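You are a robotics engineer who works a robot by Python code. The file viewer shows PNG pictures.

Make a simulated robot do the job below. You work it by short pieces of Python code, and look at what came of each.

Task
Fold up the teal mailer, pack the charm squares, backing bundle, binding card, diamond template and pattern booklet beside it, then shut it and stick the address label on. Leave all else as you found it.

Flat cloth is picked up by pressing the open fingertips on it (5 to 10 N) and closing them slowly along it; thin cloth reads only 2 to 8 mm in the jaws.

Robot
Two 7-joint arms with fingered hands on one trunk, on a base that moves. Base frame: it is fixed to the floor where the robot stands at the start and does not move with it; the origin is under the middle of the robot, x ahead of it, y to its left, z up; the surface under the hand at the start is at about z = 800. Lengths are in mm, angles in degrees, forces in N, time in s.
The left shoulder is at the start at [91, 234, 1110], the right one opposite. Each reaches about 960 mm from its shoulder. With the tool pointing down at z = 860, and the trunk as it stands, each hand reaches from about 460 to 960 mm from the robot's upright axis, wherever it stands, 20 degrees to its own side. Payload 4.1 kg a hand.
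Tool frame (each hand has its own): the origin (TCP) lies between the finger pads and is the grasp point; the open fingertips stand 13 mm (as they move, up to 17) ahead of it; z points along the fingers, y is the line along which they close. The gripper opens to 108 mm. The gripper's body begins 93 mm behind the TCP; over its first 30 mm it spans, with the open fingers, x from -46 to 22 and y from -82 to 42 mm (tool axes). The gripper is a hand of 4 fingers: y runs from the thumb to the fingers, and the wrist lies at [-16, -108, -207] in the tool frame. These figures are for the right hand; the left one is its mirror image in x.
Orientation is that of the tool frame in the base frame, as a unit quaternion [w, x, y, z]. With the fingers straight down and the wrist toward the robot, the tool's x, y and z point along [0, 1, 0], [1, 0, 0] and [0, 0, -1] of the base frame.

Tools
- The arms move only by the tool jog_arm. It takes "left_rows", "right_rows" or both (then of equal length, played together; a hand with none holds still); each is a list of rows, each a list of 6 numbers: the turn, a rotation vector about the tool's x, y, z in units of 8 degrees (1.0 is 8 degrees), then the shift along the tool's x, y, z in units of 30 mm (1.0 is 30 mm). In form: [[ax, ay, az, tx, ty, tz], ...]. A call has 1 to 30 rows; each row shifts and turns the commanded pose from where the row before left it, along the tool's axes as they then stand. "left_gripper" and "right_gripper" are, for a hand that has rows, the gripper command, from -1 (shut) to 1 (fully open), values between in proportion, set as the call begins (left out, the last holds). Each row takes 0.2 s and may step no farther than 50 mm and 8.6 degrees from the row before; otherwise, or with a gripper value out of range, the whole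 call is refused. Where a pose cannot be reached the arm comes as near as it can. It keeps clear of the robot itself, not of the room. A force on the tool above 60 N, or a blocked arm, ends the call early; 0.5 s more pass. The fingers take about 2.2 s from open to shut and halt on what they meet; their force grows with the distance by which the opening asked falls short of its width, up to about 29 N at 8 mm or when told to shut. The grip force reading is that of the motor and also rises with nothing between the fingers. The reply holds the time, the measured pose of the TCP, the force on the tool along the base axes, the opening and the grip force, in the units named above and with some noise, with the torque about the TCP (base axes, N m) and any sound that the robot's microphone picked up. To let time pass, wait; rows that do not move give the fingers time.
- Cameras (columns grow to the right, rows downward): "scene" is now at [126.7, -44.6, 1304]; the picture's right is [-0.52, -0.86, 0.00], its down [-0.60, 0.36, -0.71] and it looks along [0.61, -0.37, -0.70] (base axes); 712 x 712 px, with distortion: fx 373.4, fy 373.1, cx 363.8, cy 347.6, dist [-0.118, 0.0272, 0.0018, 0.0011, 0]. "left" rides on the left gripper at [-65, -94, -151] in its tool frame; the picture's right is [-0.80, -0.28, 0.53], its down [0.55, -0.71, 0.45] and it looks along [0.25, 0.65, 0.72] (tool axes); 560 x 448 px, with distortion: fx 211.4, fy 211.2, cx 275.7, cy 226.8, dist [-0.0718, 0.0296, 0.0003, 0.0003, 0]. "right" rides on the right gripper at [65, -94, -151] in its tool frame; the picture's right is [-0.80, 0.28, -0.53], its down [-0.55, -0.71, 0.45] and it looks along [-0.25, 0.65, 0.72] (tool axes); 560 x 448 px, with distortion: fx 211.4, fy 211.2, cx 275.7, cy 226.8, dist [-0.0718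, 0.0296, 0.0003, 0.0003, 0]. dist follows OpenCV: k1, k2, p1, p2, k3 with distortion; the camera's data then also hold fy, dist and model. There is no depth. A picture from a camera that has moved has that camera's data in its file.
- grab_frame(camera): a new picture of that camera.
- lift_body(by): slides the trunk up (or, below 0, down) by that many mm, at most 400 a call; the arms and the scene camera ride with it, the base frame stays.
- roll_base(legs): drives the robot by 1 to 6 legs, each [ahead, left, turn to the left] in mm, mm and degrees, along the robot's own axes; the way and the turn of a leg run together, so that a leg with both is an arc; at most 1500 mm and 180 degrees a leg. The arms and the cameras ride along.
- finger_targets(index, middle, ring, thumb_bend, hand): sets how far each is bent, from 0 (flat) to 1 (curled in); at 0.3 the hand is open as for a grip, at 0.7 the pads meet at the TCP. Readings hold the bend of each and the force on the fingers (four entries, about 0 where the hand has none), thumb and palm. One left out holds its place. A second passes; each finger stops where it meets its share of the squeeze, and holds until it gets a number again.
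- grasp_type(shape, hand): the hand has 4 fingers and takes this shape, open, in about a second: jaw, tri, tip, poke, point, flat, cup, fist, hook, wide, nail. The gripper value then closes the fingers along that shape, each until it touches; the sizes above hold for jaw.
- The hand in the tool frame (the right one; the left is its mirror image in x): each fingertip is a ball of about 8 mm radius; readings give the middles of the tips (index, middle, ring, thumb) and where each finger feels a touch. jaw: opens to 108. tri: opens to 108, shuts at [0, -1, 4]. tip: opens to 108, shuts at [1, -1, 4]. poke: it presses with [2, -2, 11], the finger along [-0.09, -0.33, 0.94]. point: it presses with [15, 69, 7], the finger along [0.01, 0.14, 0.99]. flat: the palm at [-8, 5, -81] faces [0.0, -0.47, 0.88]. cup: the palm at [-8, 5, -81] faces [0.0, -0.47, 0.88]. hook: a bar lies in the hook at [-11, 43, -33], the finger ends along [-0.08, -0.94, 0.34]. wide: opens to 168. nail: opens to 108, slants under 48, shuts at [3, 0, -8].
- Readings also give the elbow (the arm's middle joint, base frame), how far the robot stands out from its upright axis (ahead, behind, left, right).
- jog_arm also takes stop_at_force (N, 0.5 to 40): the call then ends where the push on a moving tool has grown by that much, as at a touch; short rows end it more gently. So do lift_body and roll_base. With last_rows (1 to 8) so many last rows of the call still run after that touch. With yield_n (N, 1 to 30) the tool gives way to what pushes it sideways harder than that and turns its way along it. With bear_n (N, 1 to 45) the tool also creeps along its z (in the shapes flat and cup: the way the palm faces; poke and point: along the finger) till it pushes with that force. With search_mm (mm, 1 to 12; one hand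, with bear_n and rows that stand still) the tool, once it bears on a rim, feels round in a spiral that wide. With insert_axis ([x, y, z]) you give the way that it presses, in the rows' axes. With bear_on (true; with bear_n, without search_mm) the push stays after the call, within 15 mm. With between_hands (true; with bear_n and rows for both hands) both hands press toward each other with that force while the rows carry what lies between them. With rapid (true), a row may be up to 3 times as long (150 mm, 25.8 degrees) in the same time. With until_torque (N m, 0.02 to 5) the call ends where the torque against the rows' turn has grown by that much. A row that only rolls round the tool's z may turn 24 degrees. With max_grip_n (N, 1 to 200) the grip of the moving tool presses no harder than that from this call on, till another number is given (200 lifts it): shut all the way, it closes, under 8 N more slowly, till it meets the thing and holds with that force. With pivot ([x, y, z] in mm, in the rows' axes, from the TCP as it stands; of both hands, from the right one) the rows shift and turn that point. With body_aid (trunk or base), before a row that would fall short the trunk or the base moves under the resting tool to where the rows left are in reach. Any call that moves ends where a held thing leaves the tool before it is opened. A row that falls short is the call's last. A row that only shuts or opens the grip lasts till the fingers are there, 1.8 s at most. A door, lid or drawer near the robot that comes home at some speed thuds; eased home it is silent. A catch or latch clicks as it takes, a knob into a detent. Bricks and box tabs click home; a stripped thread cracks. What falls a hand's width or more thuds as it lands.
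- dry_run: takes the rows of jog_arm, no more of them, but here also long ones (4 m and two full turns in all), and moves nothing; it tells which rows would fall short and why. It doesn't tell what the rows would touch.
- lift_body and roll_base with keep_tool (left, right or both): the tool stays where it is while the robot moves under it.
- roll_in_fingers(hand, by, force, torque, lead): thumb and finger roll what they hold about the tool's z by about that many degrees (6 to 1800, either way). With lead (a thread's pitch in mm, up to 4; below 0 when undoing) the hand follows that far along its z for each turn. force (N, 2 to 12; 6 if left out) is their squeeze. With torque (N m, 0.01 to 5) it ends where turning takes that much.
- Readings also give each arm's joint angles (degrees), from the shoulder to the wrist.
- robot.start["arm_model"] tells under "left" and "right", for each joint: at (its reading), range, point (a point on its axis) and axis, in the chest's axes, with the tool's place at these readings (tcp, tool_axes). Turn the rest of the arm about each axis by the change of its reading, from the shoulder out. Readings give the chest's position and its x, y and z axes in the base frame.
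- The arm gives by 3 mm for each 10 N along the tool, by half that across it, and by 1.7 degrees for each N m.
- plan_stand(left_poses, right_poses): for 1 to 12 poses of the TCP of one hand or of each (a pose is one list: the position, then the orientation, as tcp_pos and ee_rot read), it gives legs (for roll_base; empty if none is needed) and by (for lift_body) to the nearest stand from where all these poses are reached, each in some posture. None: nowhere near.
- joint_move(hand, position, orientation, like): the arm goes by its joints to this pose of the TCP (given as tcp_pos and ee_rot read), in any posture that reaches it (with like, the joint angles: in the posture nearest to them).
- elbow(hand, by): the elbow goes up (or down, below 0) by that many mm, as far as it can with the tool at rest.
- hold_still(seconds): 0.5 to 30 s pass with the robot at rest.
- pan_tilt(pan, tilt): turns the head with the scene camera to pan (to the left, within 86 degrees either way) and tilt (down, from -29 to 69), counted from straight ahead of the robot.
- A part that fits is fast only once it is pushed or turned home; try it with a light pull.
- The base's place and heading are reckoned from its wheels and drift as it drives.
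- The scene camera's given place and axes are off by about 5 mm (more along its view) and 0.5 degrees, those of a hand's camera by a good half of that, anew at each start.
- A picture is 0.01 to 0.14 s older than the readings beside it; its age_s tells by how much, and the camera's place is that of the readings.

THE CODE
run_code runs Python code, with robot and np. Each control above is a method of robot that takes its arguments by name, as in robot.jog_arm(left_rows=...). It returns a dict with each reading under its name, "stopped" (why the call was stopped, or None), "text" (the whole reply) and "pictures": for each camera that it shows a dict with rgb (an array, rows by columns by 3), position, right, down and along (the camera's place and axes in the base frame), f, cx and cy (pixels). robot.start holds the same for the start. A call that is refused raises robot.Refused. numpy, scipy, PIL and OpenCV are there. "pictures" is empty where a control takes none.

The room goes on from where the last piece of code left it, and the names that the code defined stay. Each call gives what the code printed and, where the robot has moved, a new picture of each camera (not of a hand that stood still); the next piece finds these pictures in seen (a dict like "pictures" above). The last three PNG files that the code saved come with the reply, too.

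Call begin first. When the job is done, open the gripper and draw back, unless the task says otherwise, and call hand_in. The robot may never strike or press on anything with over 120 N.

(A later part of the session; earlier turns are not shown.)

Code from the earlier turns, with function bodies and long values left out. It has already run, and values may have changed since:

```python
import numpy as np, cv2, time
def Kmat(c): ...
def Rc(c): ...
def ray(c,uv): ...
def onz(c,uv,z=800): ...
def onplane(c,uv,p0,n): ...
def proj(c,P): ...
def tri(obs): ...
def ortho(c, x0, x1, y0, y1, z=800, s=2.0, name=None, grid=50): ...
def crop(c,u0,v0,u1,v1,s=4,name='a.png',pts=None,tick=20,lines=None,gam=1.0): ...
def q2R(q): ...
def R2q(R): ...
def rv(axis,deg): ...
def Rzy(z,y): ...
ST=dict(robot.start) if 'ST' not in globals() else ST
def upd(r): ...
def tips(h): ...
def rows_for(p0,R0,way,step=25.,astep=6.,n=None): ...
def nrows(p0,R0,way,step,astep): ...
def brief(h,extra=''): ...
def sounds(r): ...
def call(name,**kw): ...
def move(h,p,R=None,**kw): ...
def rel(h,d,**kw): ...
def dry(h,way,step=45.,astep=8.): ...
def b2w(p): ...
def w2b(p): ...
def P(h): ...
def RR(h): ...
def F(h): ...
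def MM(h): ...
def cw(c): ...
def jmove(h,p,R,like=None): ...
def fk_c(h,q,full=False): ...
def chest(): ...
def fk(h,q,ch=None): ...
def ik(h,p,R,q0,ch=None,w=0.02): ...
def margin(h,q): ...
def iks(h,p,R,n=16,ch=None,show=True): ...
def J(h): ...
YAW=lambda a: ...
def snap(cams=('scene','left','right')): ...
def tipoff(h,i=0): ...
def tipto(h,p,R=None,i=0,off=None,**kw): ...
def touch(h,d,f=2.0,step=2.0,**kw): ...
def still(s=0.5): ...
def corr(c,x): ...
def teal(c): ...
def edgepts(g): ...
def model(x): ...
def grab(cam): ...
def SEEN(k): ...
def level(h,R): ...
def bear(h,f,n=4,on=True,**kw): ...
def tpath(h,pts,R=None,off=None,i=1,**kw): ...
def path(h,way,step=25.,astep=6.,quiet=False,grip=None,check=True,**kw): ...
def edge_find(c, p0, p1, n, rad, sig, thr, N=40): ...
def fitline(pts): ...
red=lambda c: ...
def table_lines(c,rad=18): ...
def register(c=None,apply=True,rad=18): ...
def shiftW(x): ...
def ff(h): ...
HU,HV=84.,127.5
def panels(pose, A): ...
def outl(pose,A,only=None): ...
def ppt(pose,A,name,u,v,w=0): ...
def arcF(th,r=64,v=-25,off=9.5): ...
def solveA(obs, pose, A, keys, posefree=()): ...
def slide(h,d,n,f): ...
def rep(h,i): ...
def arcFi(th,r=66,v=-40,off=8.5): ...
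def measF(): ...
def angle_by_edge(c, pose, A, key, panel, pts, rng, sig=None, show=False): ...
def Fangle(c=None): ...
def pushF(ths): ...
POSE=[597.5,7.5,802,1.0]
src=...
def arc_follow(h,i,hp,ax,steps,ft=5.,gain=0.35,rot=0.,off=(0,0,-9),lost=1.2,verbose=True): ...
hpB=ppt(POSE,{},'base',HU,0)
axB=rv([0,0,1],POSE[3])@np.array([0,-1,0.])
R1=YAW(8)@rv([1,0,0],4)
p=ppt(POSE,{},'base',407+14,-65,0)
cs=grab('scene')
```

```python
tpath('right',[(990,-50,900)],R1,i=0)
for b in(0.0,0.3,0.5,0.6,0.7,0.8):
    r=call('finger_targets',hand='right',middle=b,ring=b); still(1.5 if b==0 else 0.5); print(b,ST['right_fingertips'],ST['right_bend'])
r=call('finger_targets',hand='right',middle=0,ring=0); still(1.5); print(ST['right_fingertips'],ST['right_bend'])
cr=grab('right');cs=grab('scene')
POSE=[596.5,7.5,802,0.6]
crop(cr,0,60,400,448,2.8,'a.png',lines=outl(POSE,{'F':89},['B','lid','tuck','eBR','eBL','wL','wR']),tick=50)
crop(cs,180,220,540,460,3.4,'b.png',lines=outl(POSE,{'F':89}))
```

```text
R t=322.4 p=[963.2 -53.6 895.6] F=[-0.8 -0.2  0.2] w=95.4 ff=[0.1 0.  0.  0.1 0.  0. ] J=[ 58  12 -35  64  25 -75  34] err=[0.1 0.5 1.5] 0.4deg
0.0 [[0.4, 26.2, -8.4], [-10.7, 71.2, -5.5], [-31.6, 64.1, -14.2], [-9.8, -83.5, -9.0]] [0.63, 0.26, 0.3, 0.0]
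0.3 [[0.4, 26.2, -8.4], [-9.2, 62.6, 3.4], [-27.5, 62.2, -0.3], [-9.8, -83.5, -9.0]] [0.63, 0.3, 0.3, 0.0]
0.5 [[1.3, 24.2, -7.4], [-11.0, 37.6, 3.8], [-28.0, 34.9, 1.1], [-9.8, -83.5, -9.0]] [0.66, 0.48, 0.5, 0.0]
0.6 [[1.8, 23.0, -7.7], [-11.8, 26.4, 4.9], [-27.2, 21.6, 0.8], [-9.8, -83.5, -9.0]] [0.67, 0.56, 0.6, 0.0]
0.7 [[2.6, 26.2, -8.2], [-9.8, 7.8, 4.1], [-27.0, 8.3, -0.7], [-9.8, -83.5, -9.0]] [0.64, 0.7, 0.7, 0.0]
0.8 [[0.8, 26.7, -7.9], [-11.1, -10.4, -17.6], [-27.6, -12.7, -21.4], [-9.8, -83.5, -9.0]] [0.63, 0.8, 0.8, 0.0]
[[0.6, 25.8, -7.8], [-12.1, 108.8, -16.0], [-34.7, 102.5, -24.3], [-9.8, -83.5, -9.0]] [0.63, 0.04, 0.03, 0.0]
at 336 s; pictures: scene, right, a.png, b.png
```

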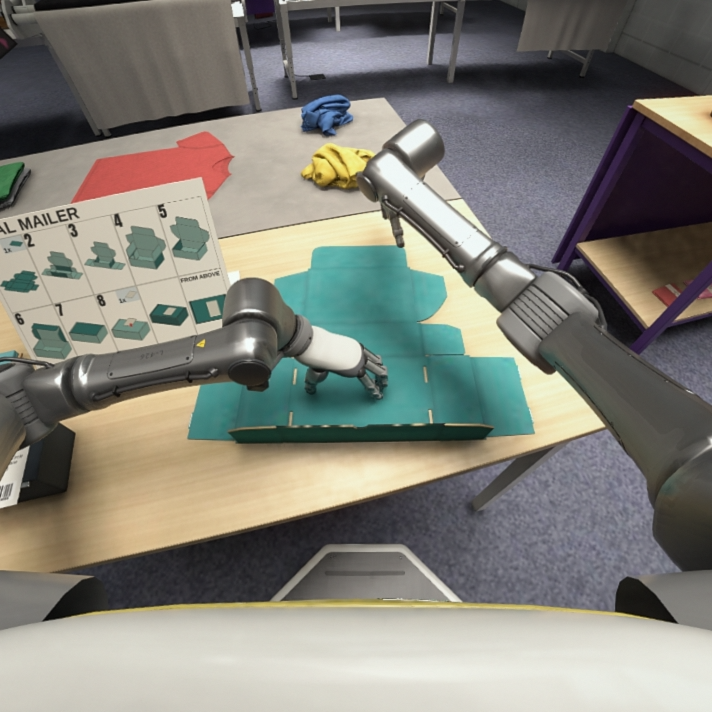

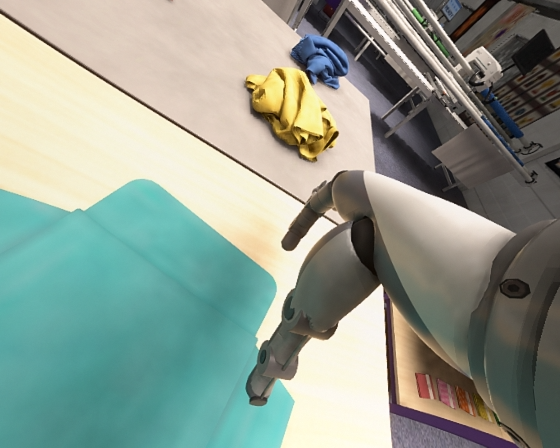

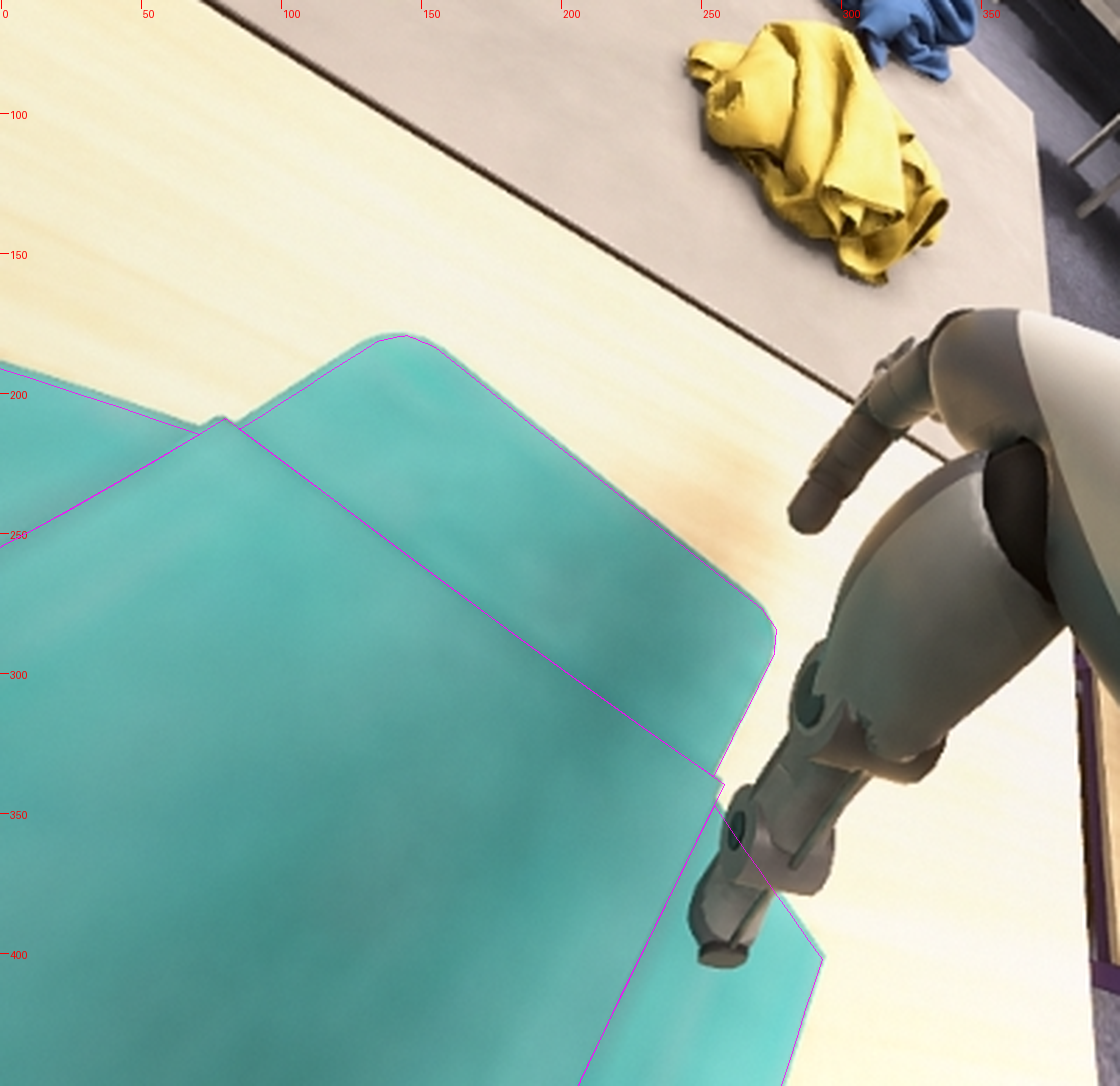

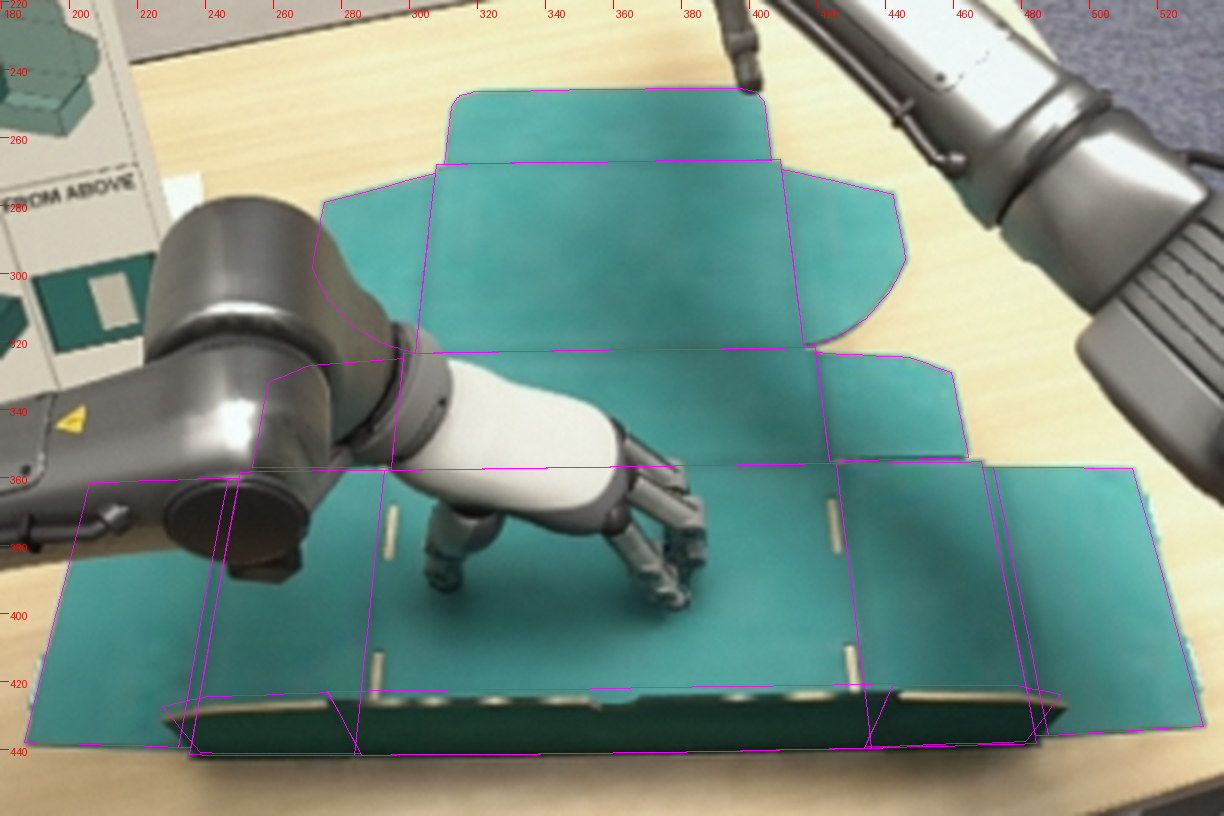

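```python
r=call('finger_targets',hand='right',middle=0.93,ring=0.0); still(1.5); print(ST['right_fingertips'],ST['right_bend'])
hpB=ppt(POSE,{},'base',HU,0); axB=rv([0,0,1],POSE[3])@np.array([0,-1,0.])
R1=YAW(3)@rv([1,0,0],4)@rv([0,1,0],11); o=tipoff('right',0)
p=ppt(POSE,{},'base',407+14,-25,0)
pts=[(p[0],p[1],880),(p[0],p[1],835),(p[0],p[1],815)]
r=dry('right',[(np.array(q,float)-R1@o,R1) for q in pts]); assert 'every row' in r['text']
tpath('right',pts[:2],R1,i=0,step=20); tpath('right',pts[2:],R1,i=0,step=8)
bear('right',3,n=8,on=False); rep('right',0); print(tips('right'))
for k in range(8):
    slide('right',[-3,0,0],2,3); rep('right',0)
    if F('right')[0]>4.5: break
ok=arc_follow('right',0,hpB,axB,[0.5,0.6,1,1.5,2],ft=4.8,rot=0)
if ok:
    for b in(0.4,0.52,0.6,0.66):
        r=call('finger_targets',hand='right',ring=b); print(b,ST['right_fingertips'],ST['right_bend'],ff('right'),F('right'),ST['right_touch'])
```

```text
[[0.9, 26.1, -8.1], [-10.4, -15.6, -22.8], [-34.6, 104.8, -26.5], [-9.8, -83.5, -9.0]] [0.63, 0.83, 0.0, 0.0]
every row is in reach
right fingertips at the last pose, as now bent (base frame): [[649.0, -898.0, 814.0], [606.0, -888.0, 829.0], [696.0, -972.0, 819.0], [550.0, -849.0, 821.0]]
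R t=341.3 p=[992.2 -14.3 828.2] F=[-0.1 -1.2 -0.5] w=95.6 ff=[0.1 0.  0.  0.1 0.  0.1] J=[ 61   5 -34  42  28 -58  37] err=[ 1.1 -0.5 -0.5] 0.5deg
R t=342.4 p=[991.2 -14.2 808.9] F=[-0.5  1.  -0.3] w=95.6 ff=[0.  0.1 0.  0.1 0.  0. ] J=[ 61   4 -34  39  28 -54  36] err=[ 0.  -0.4  0.2] 0.1deg
R t=344.2 p=[992.  -12.1 801.7] F=[ 0.7 -0.3  2.9] w=95.0 ff=[3.4 0.  0.  0.  0.1 0.1] J=[ 61   3 -34  37  29 -53  36] 
[1017.8  -11.2  807.9] [ 0.7 -0.3  2.9] [3.4 0.  0.  0.  0.1 0.1] [-4.7, 23.2, -1.0]
[[1017.8  -11.2  807.9]
 [ 982.2  -31.9  848.9]
 [1099.8  -45.3  814.2]
 [ 909.8  -27.8  814.1]]
[1015.2  -10.8  808.8] [0.9 0.4 2.4] [2.6 0.  0.  0.  0.  0.1] [-3.4, 23.3, 0.3]
[1012.8  -10.9  809.6] [ 1.3 -0.7  2.4] [2.8 0.  0.1 0.1 0.1 0. ] [-4.6, 23.0, 0.4]
[1010.1  -11.4  807.9] [ 2.6 -0.5  4.1] [4.6 0.  0.  0.  0.  0. ] [-2.6, 23.6, -1.3]
[1009.9  -11.6  808.9] [ 4.  -1.   3.8] [5.2 0.  0.  0.1 0.1 0. ] [-2.3, 26.3, -1.4]
[1008.2  -11.7  807.5] [ 5.4 -0.5  3.8] [6.1 0.1 0.  0.1 0.  0. ] [-1.3, 28.7, -0.8]
ang 0.3 r 328.0 Fr 4.4 Ft 0.9 [4.7 0.  0.  0.  0.1 0.1] [-2.9, 29.7, -0.2] [ 0.  10.5  0.1  0.   3.5  0. ]
ang 0.4 r 327.8 Fr 3.8 Ft -0.2 [4.5 0.  0.  0.1 0.  0. ] [-3.2, 30.4, 1.2] [ 0.  10.5  0.1  0.1  3.5  0.1]
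ang 1.3 r 326.7 Fr 5.3 Ft -0.2 [5.  0.1 0.  0.  0.  0.1] [-3.9, 30.0, 1.2] [ 0.1 10.5  0.   0.   3.7  0. ]
ang 2.9 r 327.7 Fr 3.6 Ft 0.7 [4.1 0.1 0.  0.  0.1 0. ] [-3.5, 29.3, 0.9] [ 0.  10.1  0.   0.   4.   0. ]
ang 4.6 r 326.4 Fr 5.2 Ft -1.0 [5.2 0.1 0.1 0.1 0.  0. ] [-5.2, 29.3, 1.6] [ 0.1 10.7  0.   0.   3.5  0. ]
0.4 [[0.0, 31.7, -5.4], [-10.1, -13.9, -49.2], [-28.2, 57.4, 0.9], [-9.8, -83.5, -9.0]] [0.57, 0.93, 0.34, 0.0] [4.9 0.1 0.1 0.  0.1 0.1] [4.7 0.6 0.3] [[-5.0, 29.8, 0.5], None, None, None]
0.52 [[-0.1, 30.7, -6.9], [-10.1, -13.9, -49.2], [-27.2, 32.1, -1.0], [-9.8, -83.5, -9.0]] [0.58, 0.93, 0.52, 0.0] [5.3 0.  5.3 0.1 0.1 0. ] [ 9.4 -0.1  0. ] [[-4.1, 28.9, 0.0], None, [-26.7, 28.3, -3.1], None]
0.6 [[0.0, 28.3, -7.3], [-10.1, -13.9, -49.2], [-28.7, 27.0, 1.5], [-9.8, -83.5, -9.0]] [0.6, 0.93, 0.55, 0.0] [3.6 0.1 4.7 0.  0.  0.1] [ 7.8  0.2 -0.3] [[-2.0, 25.3, -1.1], None, [-28.9, 26.4, -3.8], None]
0.66 [[0.0, 28.3, -7.3], [-10.1, -13.9, -49.2], [-27.8, 26.1, 2.3], [-9.8, -83.5, -9.0]] [0.61, 0.93, 0.56, 0.0] [4.1 0.  6.8 0.1 0.  0. ] [ 9.6 -0.1  1. ] [[-2.1, 25.8, -0.9], None, [-28.2, 25.0, -3.3], None]
at 357 s; pictures: scene, right
```

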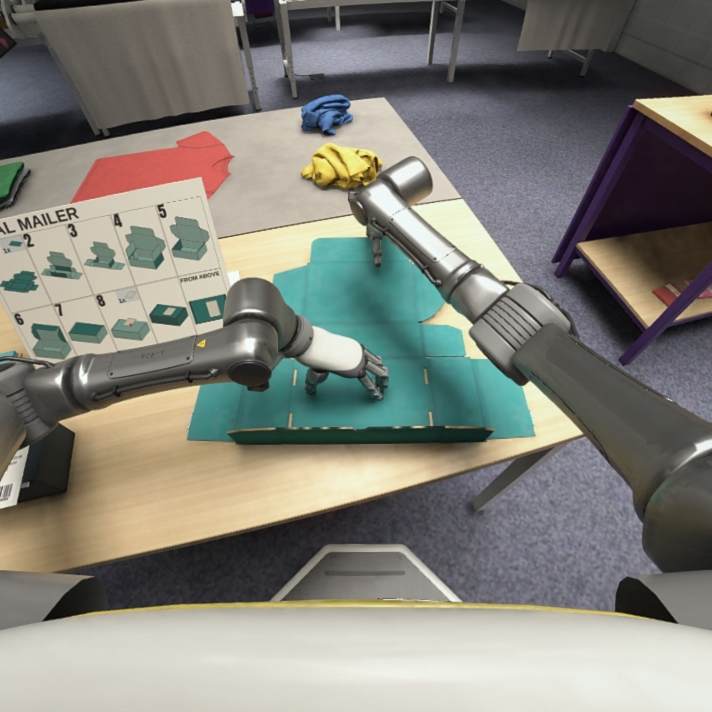

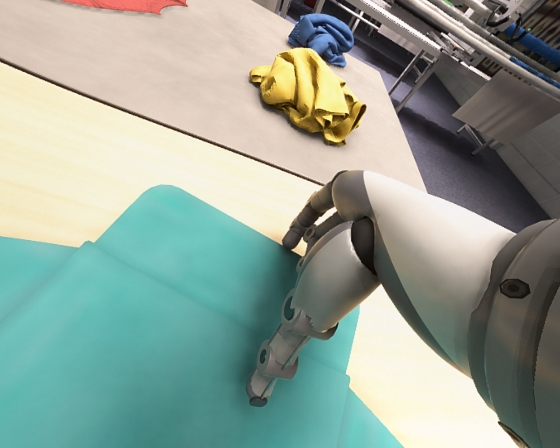

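```python
r=call('finger_targets',hand='right',index=0.3); print(ST['right_fingertips'],ST['right_bend'],ff('right'),F('right'),ST['right_touch'])
POSE=[592,7.5,802,0.2]
hpB=ppt(POSE,{},'base',HU,0); axB=rv([0,0,1],POSE[3])@np.array([0,-1,0.])
if ff('right')[2]>1:
    ok=arc_follow('right',2,hpB,axB,[1.5,2,2.5,3,3,3,3,3,3],ft=3.2,rot=0.0,off=(-5,0,4),lost=0.6)
cs=grab('scene')
crop(cs,230,140,500,460,3.5,'b.png',lines=outl(POSE,{'F':89,'B':23,'lid':7},['base','B','lid','tuck','eBR','eBL','wL','wR']))
```

```text
[[3.5, 39.3, -0.2], [-10.1, -13.9, -49.2], [-26.6, 9.5, -1.2], [-9.8, -83.5, -9.0]] [0.48, 0.93, 0.7, 0.0] [0.  0.6 3.1 0.  0.  0. ] [ 2.8  0.1 -0.1] [None, [-11.7, 23.3, -25.6], [-27.1, 22.8, -24.0], None]
ang 7.3 r 303.9 Fr 2.8 Ft 0.7 [0.1 1.1 3.2 0.  0.  0.2] [-26.7, 22.5, -24.1] [ 0.  10.3  0.   0.1  4.1  0.1]
ang 9.8 r 302.0 Fr 2.0 Ft -0.8 [0.  1.  2.2 0.1 0.  0.1] [-27.0, 22.4, -25.5] [ 0.1 10.2  0.   0.   3.9  0. ]
ang 12.2 r 301.6 Fr 2.2 Ft 0.0 [0.1 0.8 2.1 0.1 0.  0. ] [-27.8, 20.8, -25.0] [ 0.  10.2  0.   0.   4.2  0. ]
ang 15.0 r 299.8 Fr 1.5 Ft -0.8 [0.1 0.7 1.8 0.  0.  0. ] [-27.0, 20.7, -25.5] [0.  9.6 0.  0.  4.5 0. ]
ang 17.8 r 300.3 Fr 1.0 Ft -0.2 [0.1 0.3 1.5 0.  0.  0. ] [-27.2, 21.3, -25.3] [ 0.  10.1  0.   0.1  4.4  0. ]
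ang 21.1 r 298.1 Fr 0.5 Ft -0.2 [0.  0.  1.3 0.1 0.1 0. ] [-27.2, 20.8, -24.7] [ 0.1 10.   0.   0.   4.   0. ]
ang 23.9 r 297.5 Fr 1.4 Ft -1.4 [0.  0.1 1.4 0.1 0.  0. ] [-27.2, 22.0, -25.5] [ 0.1 11.   0.   0.   3.5  0. ]
ang 27.1 r 296.9 Fr 0.9 Ft -1.3 [0.  0.4 1.7 0.  0.  0.1] [-26.9, 21.3, -24.8] [ 0.1 10.2  0.   0.   4.   0. ]
ang 29.9 r 296.7 Fr 1.5 Ft -1.8 [0.  0.6 2.  0.1 0.  0. ] [-26.8, 22.1, -24.8] [ 0.  10.2  0.   0.   4.1  0. ]
at 369 s; pictures: scene, right, b.png
```

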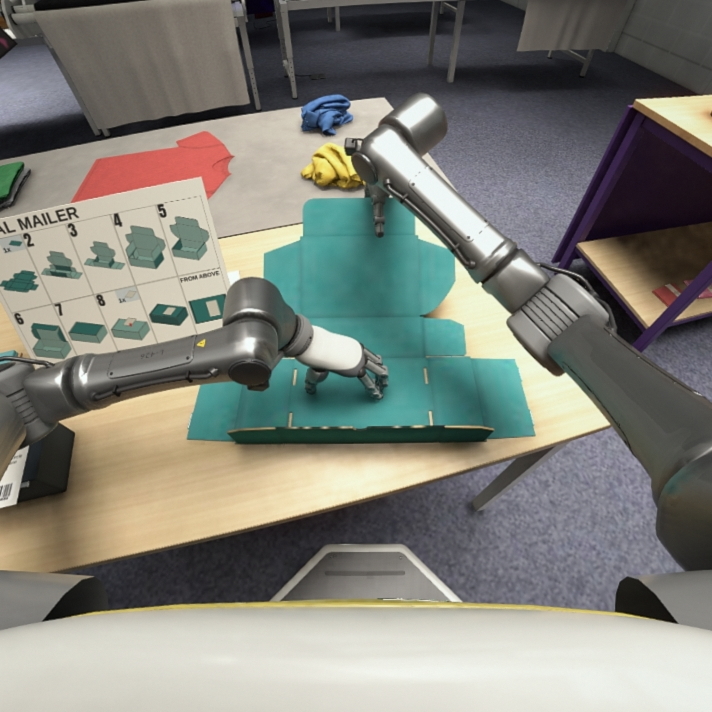

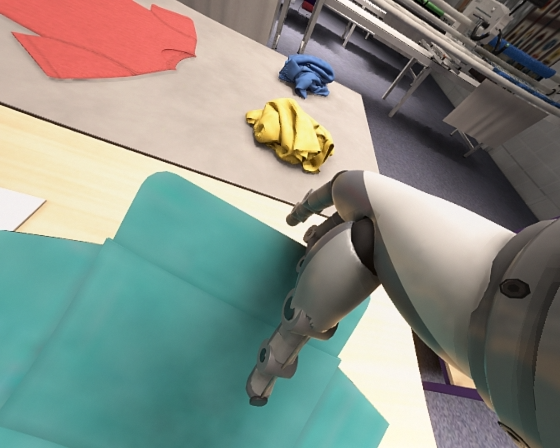

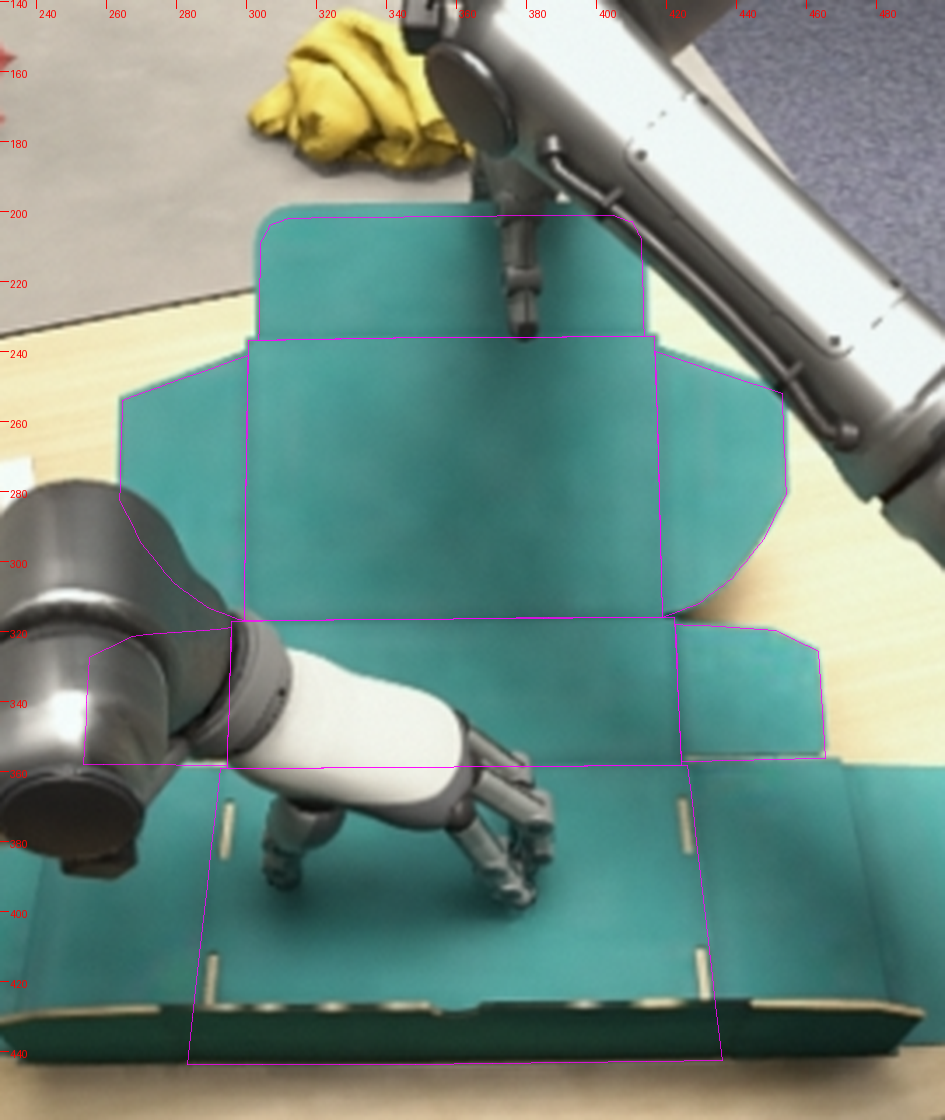

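```python
ok=arc_follow('right',2,hpB,axB,[4]*8,ft=0.3,gain=0.5,rot=0.2,off=(-5,0,4),lost=0.2)
brief('right')
cs=grab('scene')
crop(cs,200,100,540,460,3,'b.png',lines=outl(POSE,{'F':89,'B':55,'lid':7},['base','B','lid','tuck','eBR','eBL','wL','wR']))
```

```text
ang 34.0 r 297.0 Fr -0.3 Ft -0.3 [0.  0.  1.2 0.  0.  0. ] [-26.5, 19.7, -24.5] [ 0.  11.6  0.   0.   2.9  0. ]
ang 37.9 r 296.9 Fr 0.0 Ft -1.7 [0.  0.2 1.2 0.  0.  0. ] [-26.3, 3.2, -4.9] [ 0.  10.1  0.1  0.   4.3  0.1]
ang 41.8 r 295.9 Fr 1.1 Ft -1.7 [0.  1.2 1.7 0.  0.1 0.1] [-25.5, 3.6, -4.8] [ 0.  10.3  0.1  0.1  3.8  0. ]
ang 45.7 r 297.2 Fr -0.0 Ft -0.4 [0.  0.7 1.8 0.  0.1 0. ] [-25.9, 2.7, -4.3] [ 0.1 10.1  0.1  0.   3.9  0. ]
ang 49.5 r 295.6 Fr 0.5 Ft -1.5 [0.  2.3 3.4 0.  0.  0. ] [-26.2, 4.7, -3.2] [ 0.  11.6  0.   0.   3.3  0.1]
ang 53.2 r 297.0 Fr 1.8 Ft -0.8 [0.1 4.8 5.2 0.  0.  0.1] [-25.9, 8.2, -2.1] [ 0.  10.8  0.   0.   3.6  0. ]
ang 57.5 r 299.7 Fr 1.6 Ft -1.1 [0.1 2.7 1.8 0.1 0.  0. ] [-25.1, 4.5, -3.8] [0.1 9.  0.1 0.1 4.7 0. ]
ang 62.0 r 299.0 Fr 0.9 Ft -1.4 [0.  1.1 1.1 0.  0.  0. ] [-26.5, 1.6, -3.2] [ 0.  10.7  0.1  0.   3.8  0.1]
R t=381.4 p=[ 812.3  -14.5 1065.3] F=[ 1.6 -0.1  0.2] w=133.1 ff=[0.  1.1 1.1 0.  0.  0. ] J=[  54   16  -31  111   26 -106   58]
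at 381 s; pictures: scene, right, b.png
```

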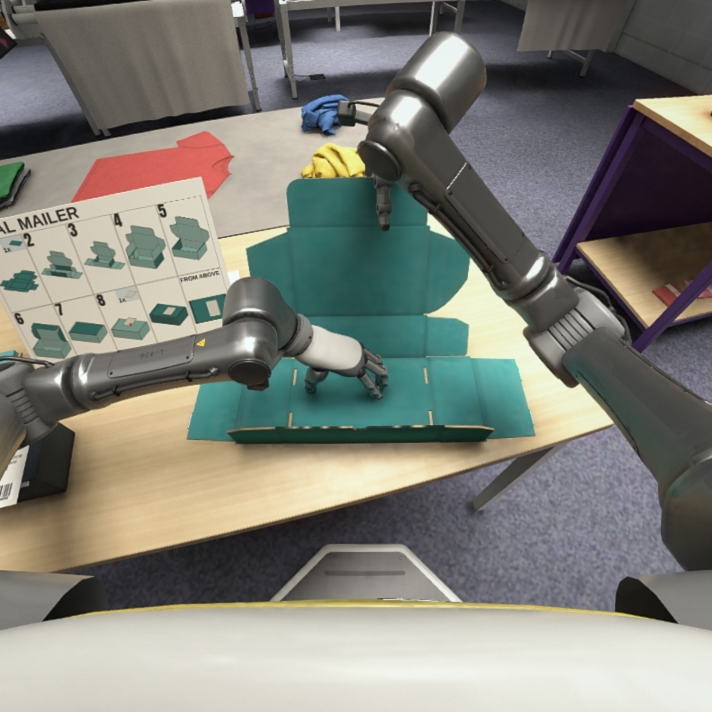

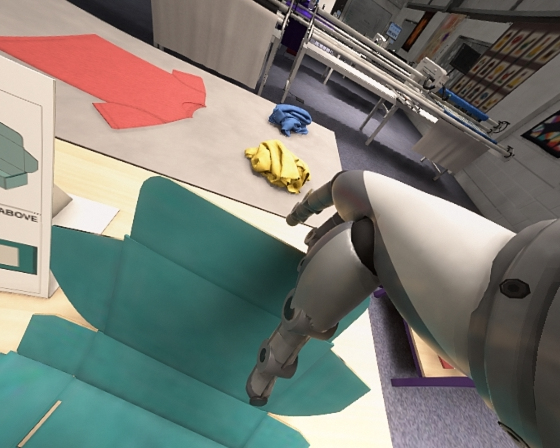

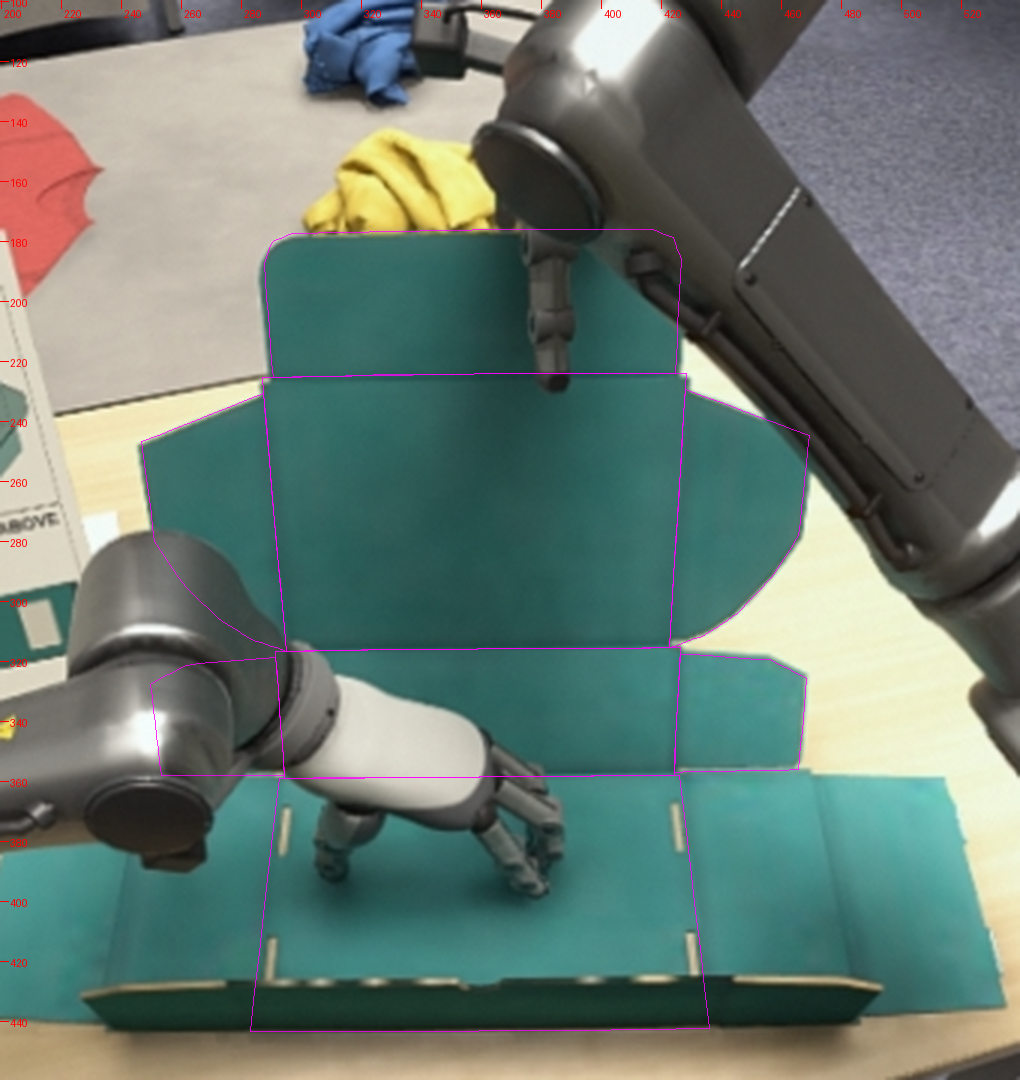

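```python
ok=arc_follow('right',2,hpB,axB,[4]*5+[3],ft=0.2,gain=0.5,rot=1.0,off=(-5,0,4),lost=0.1)
brief('right')
cs=grab('scene')
crop(cs,180,100,560,460,2.8,'a.png',lines=outl(POSE,{'F':89,'B':80,'lid':5},['base','B','lid','tuck','eBR','eBL','wL','wR']))
ok=arc_follow('right',2,hpB,axB,[-5]*6,ft=0.0,gain=0.0,rot=1.0,off=(-5,0,4),lost=-1)
cs=grab('scene')
crop(cs,180,100,560,460,2.8,'b.png',lines=outl(POSE,{'F':89,'B':53,'lid':0},['base','B','lid','tuck','eBR','eBL','wL','wR']))
```

```text
ang 65.6 r 299.1 Fr 1.8 Ft -0.7 [0.1 2.2 2.9 0.  0.  0.1] [-26.5, 4.1, -2.5] [ 0.  11.1  0.1  0.1  3.6  0. ]
ang 69.6 r 300.4 Fr 0.3 Ft -1.7 [0.  2.2 2.9 0.  0.1 0.1] [-26.6, 4.1, -2.3] [ 0.1 10.7  0.1  0.   3.7  0. ]
ang 73.0 r 301.4 Fr 2.1 Ft -1.1 [0.  3.9 4.7 0.  0.1 0. ] [-25.3, 6.5, -0.5] [ 0.1 10.2  0.1  0.1  3.8  0. ]
ang 77.5 r 300.6 Fr 1.7 Ft 0.3 [0.  2.5 2.9 0.  0.  0.1] [-26.2, 4.4, -1.7] [ 0.1 10.7  0.   0.   3.7  0. ]
ang 81.4 r 301.5 Fr 1.6 Ft -1.0 [0.  4.  3.  0.  0.  0.1] [-26.1, 4.8, -2.5] [ 0.1 10.3  0.   0.   3.2  0. ]
ang 84.9 r 301.6 Fr 2.5 Ft -0.7 [0.  3.  1.8 0.  0.  0. ] [-26.5, 2.4, -2.9] [ 0.  10.5  0.1  0.1  3.3  0.1]
R t=391.0 p=[ 697.8  -15.8 1098.8] F=[0.9 0.  2.4] w=133.1 ff=[0.  3.  1.8 0.  0.  0. ] J=[  47   19  -46  138    0 -111   64] 
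ang 80.0 r 302.8 Fr 1.1 Ft -0.5 [0.  0.3 0.9 0.  0.  0. ] [-26.3, 1.4, -4.4] [ 0.1 10.3  0.   0.   3.8  0. ]
ang 74.4 r 302.6 Fr 1.5 Ft -1.4 [0.  3.7 3.4 0.  0.  0.1] [-26.0, 5.2, -2.1] [ 0.1 10.4  0.   0.1  3.4  0. ]
ang 70.0 r 302.8 Fr 0.6 Ft -1.2 [0.  1.1 1.2 0.  0.  0.1] [-25.9, 2.6, -3.3] [ 0.  10.5  0.   0.1  3.7  0. ]
ang 65.0 r 301.9 Fr -0.3 Ft -0.5 [0.  0.2 0.5 0.  0.1 0. ] [-25.5, 0.1, -4.2] [ 0.1 10.3  0.   0.   3.7  0. ]
ang 59.6 r 301.2 Fr 0.6 Ft -0.8 [0.  1.8 2.  0.  0.  0. ] [-26.4, 1.5, -3.2] [ 0.  10.2  0.   0.   4.3  0. ]
ang 55.0 r 301.6 Fr 1.7 Ft -1.1 [0.  1.  0.5 0.  0.  0.1] [-25.9, 1.3, -4.5] [ 0.  10.1  0.   0.   4.1  0. ]
at 401 s; pictures: scene, right, a.png, b.png
```

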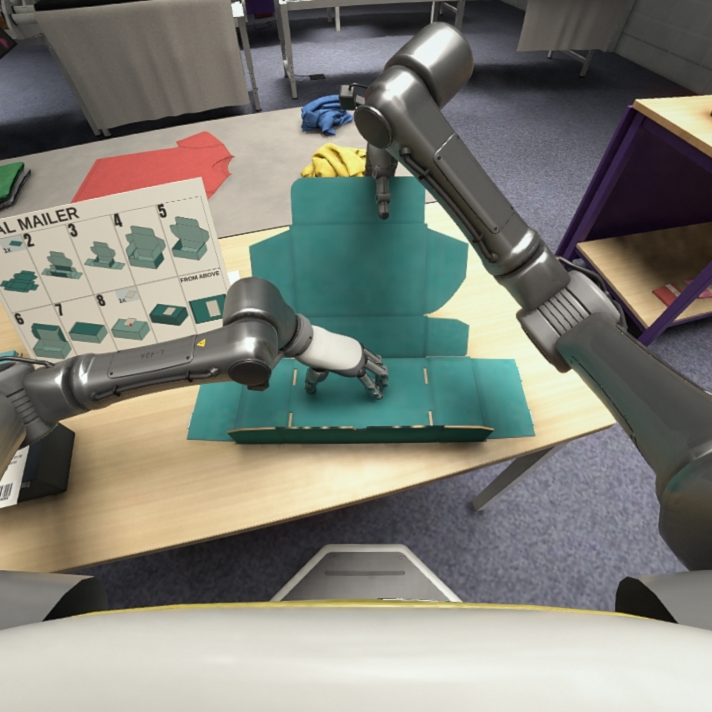

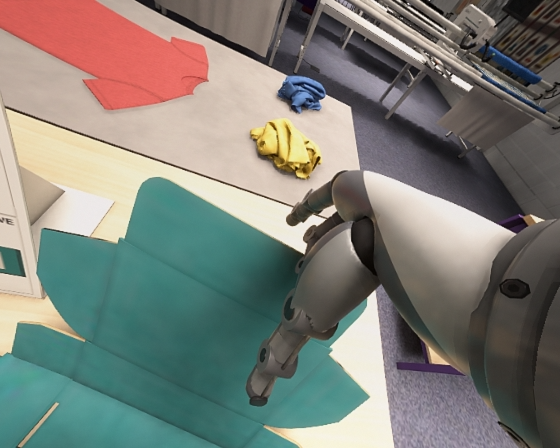

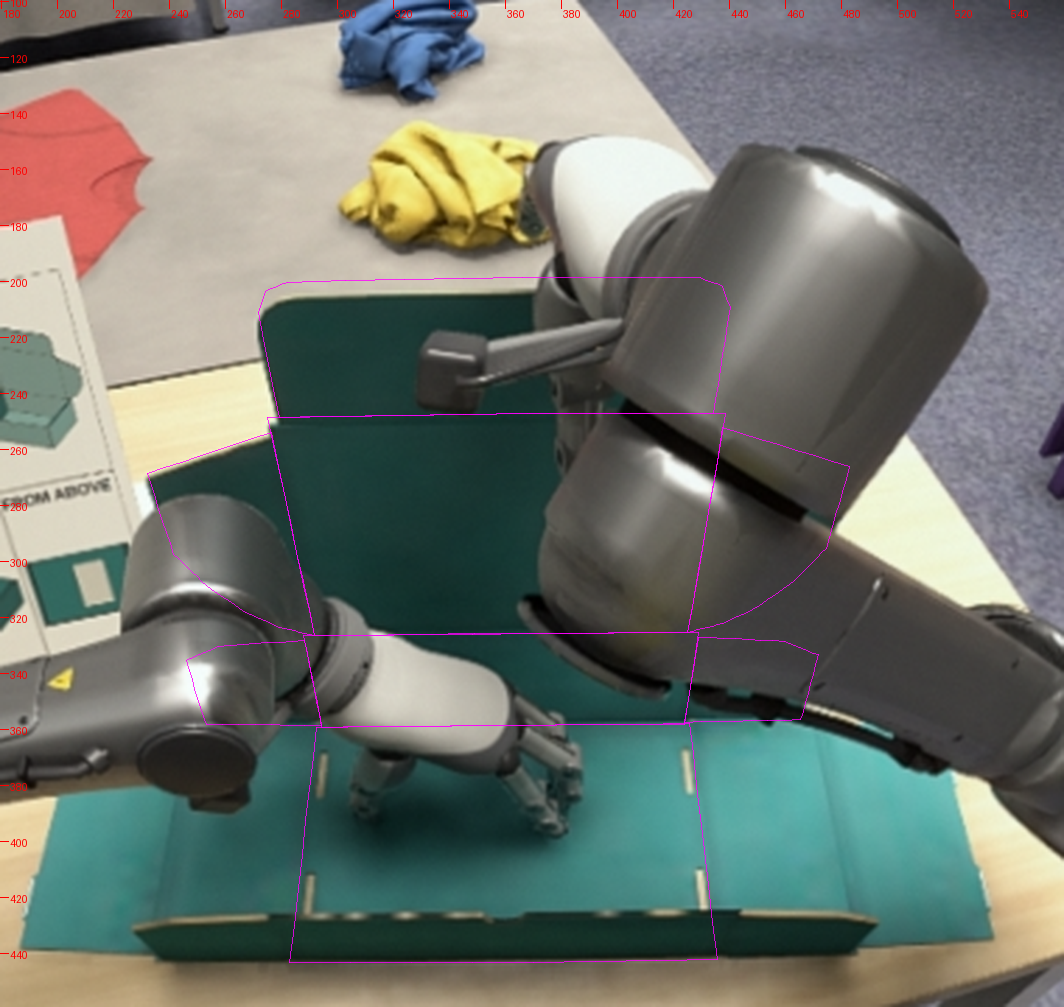

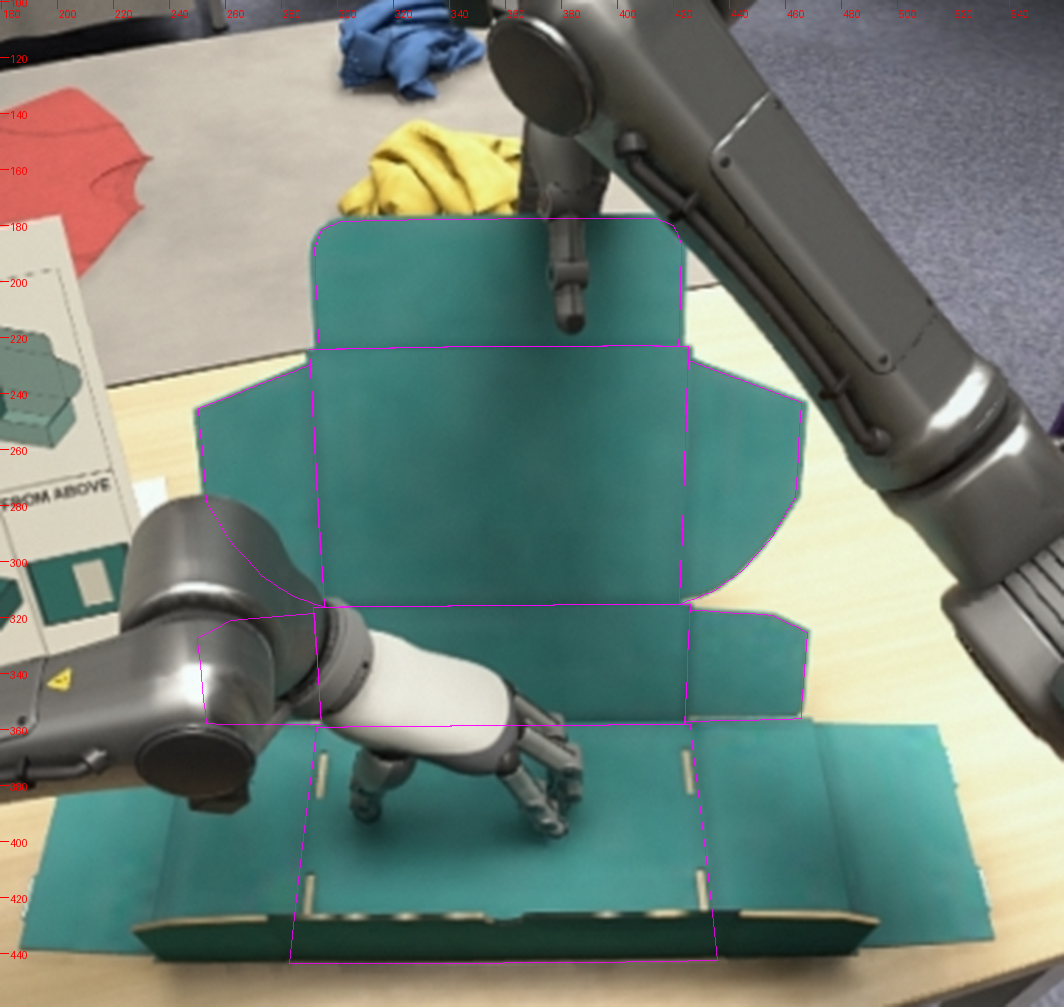

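```python
e=rv(axB,55)@np.array([1.,0,0])
rel('right',e*7,step=4,quiet=True); rep('right',2)
for k in range(7):
    arc_follow('right',2,hpB,axB,[-4],ft=0.0,gain=0.0,rot=0.5,off=(-5,0,4),lost=-1)
    if ff('right')[:3].max()<0.12: break
r=call('finger_targets',hand='right',ring=0.35)
rel('right',[30,-10,60],step=12)
still(1.0)
cs=grab('scene')
crop(cs,180,100,560,460,2.8,'b.png',lines=outl(POSE,{'F':89,'B':40,'lid':0},['base','B','lid','tuck','eBR','eBL','wL','wR']))
```

```text
[ 855.6  -41.8 1049.4] [-0.4  0.4 -0.3] [0.  0.  0.4 0.1 0.  0. ] [-25.9, 1.3, -4.5]
ang 51.6 r 307.5 Fr 0.1 Ft -0.1 [0.  0.  0.1 0.  0.  0. ] [-25.9, 1.3, -4.5] [ 0.  10.5  0.1  0.1  3.1  0. ]
R t=406.3 p=[ 897.4  -25.5 1103.2] F=[ 0.8 -0.5  0.2] w=129.4 ff=[0.  0.1 0.  0.  0.  0. ] J=[  67   16  -25   86   37 -103   50] err=[ 1.4 -0.3 -0.8] 0.0deg
at 407 s; pictures: scene, right, b.png
```

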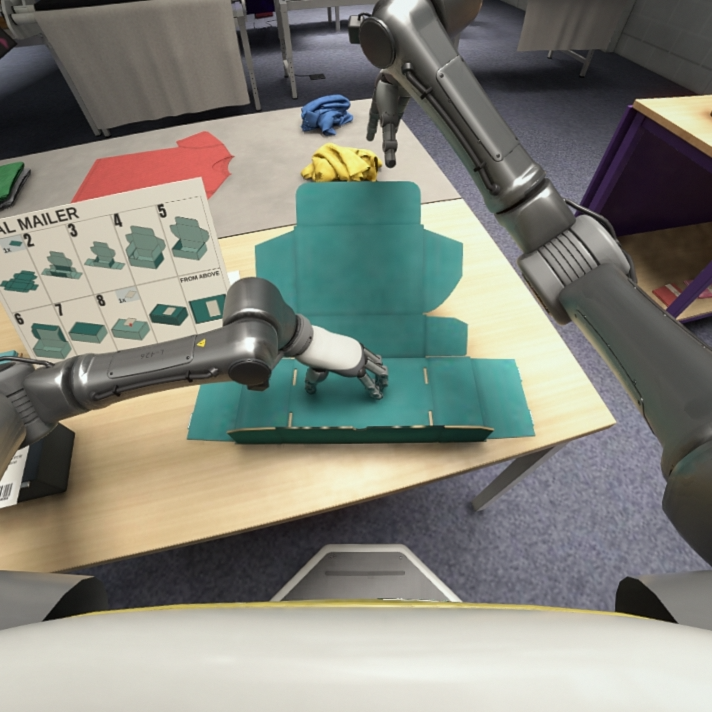

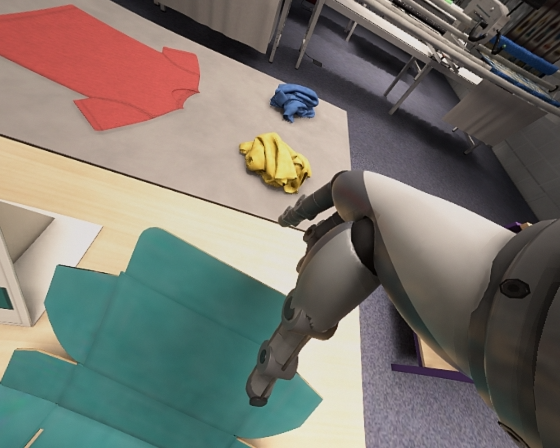

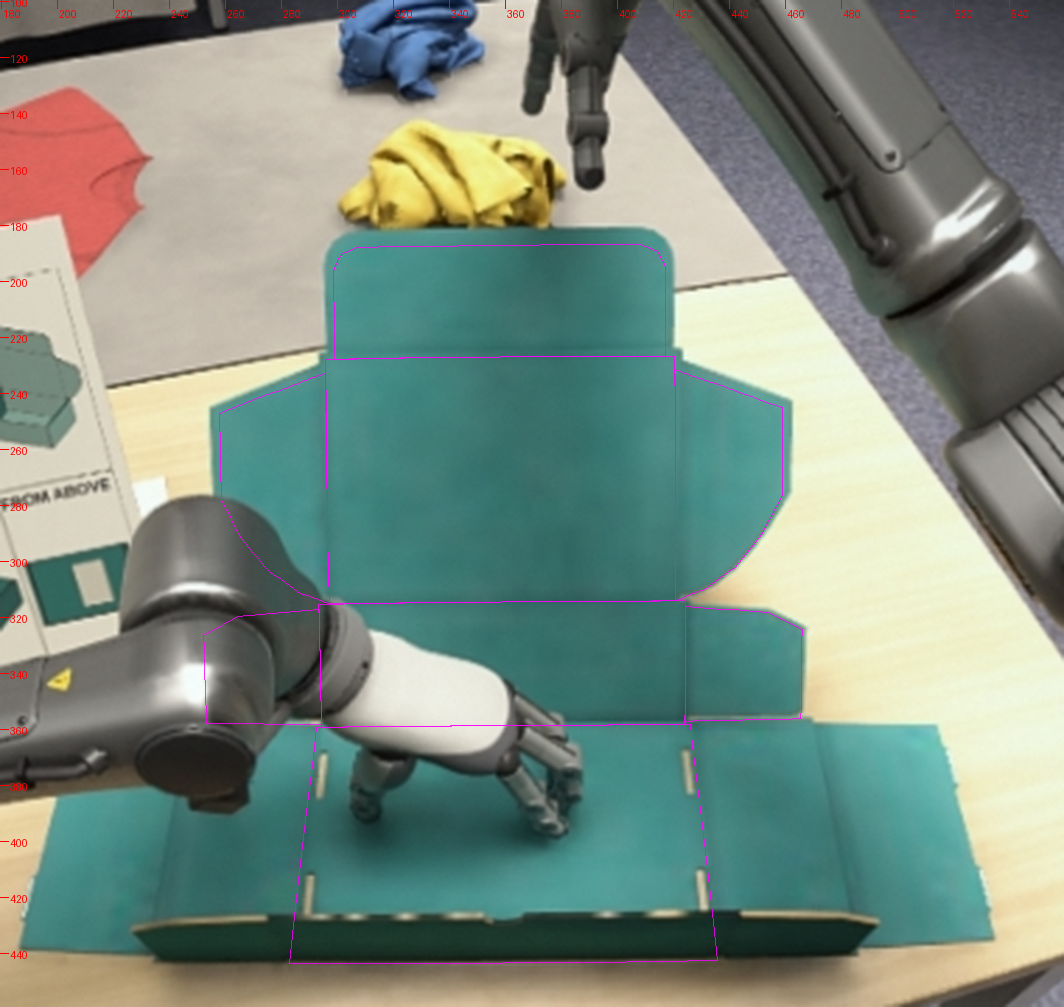

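```python
POSE=[593,7.5,802,0.3]
hpB=ppt(POSE,{},'base',HU,0); axB=rv([0,0,1],POSE[3])@np.array([0,-1,0.])
move('right',[800,-300,1090],YAW(45))
move('right',[760,-340,1000],YAW(75))
r=call('grasp_type',shape='flat',hand='right'); still(1); print(ST['right_fingertips'])
R0=YAW(94)@rv([1,0,0],-22); o=tipoff('right',0)
def poseB(th,r=145,v=-105,off=10.5):
    t=np.radians(th); p=ppt(POSE,{},'base',HU+r*np.cos(t)+off*np.sin(t),v,r*np.sin(t)-off*np.cos(t))
    R=rv(axB,max(0,th-80))@R0
    return p-R@o,R
way=[poseB(38,v=-250),poseB(38),poseB(60),poseB(80),poseB(100),poseB(115),poseB(132)]
dry('right',way)
q=J('right')
for p,R in way:
    q,e_=ik('right',p,R,q); print(np.round(q),round(e_,1),fk('right',q)[2][3])
```

```text
R t=410.3 p=[ 798.5 -299.1 1090.4] F=[-0.4 -0.6 -0.5] w=129.4 ff=[0.  0.  0.1 0.1 0.1 0. ] J=[ 45  48  -6 108  73 -98  -1] err=[-1.5  0.9  0.4] 0.4deg
R t=412.4 p=[ 761.7 -341.7  999.1] F=[ 0.7  0.5 -0.7] w=129.4 ff=[0.  0.  0.  0.  0.1 0. ] J=[ 36  51  -5 102  89 -97 -37] err=[ 1.7 -1.7 -0.9] 0.4deg
[[11.6, 101.4, -22.8], [-11.7, 114.3, -20.7], [-36.2, 106.1, -25.7], [13.8, 54.0, -30.3]]
every row is in reach
right fingertips at the last pose, as now bent (base frame): [[247.0, -719.0, 916.0], [265.0, -714.0, 936.0], [272.0, -728.0, 956.0], [228.0, -762.0, 910.0]]
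[  46.   35.   -6.   46.   93. -101.  -92.] 0.0 [ 518.5 -411.  1033.6]
[ 40.  26.  -9.  67.  89. -92. -75.] 0.0 [ 500.5 -365.   977.9]
[ 34.  28.  -7.  84.  91. -93. -65.] 0.0 [ 467.4 -390.2  959.1]
[ 28.  30.  -5.  97.  93. -94. -58.] 0.0 [ 432.1 -409.3  942.1]
[ 17.  30.  -2. 115.  87. -87. -67.] 0.0 [ 366.  -419.1  909.4]
[  8.  28.   1. 126.  82. -81. -78.] 0.0 [ 307.9 -415.2  886.7]
[ -2.  25.   2. 133.  78. -74. -96.] 0.0 [ 233.7 -397.9  867.1]
at 414 s; pictures: scene, right
```

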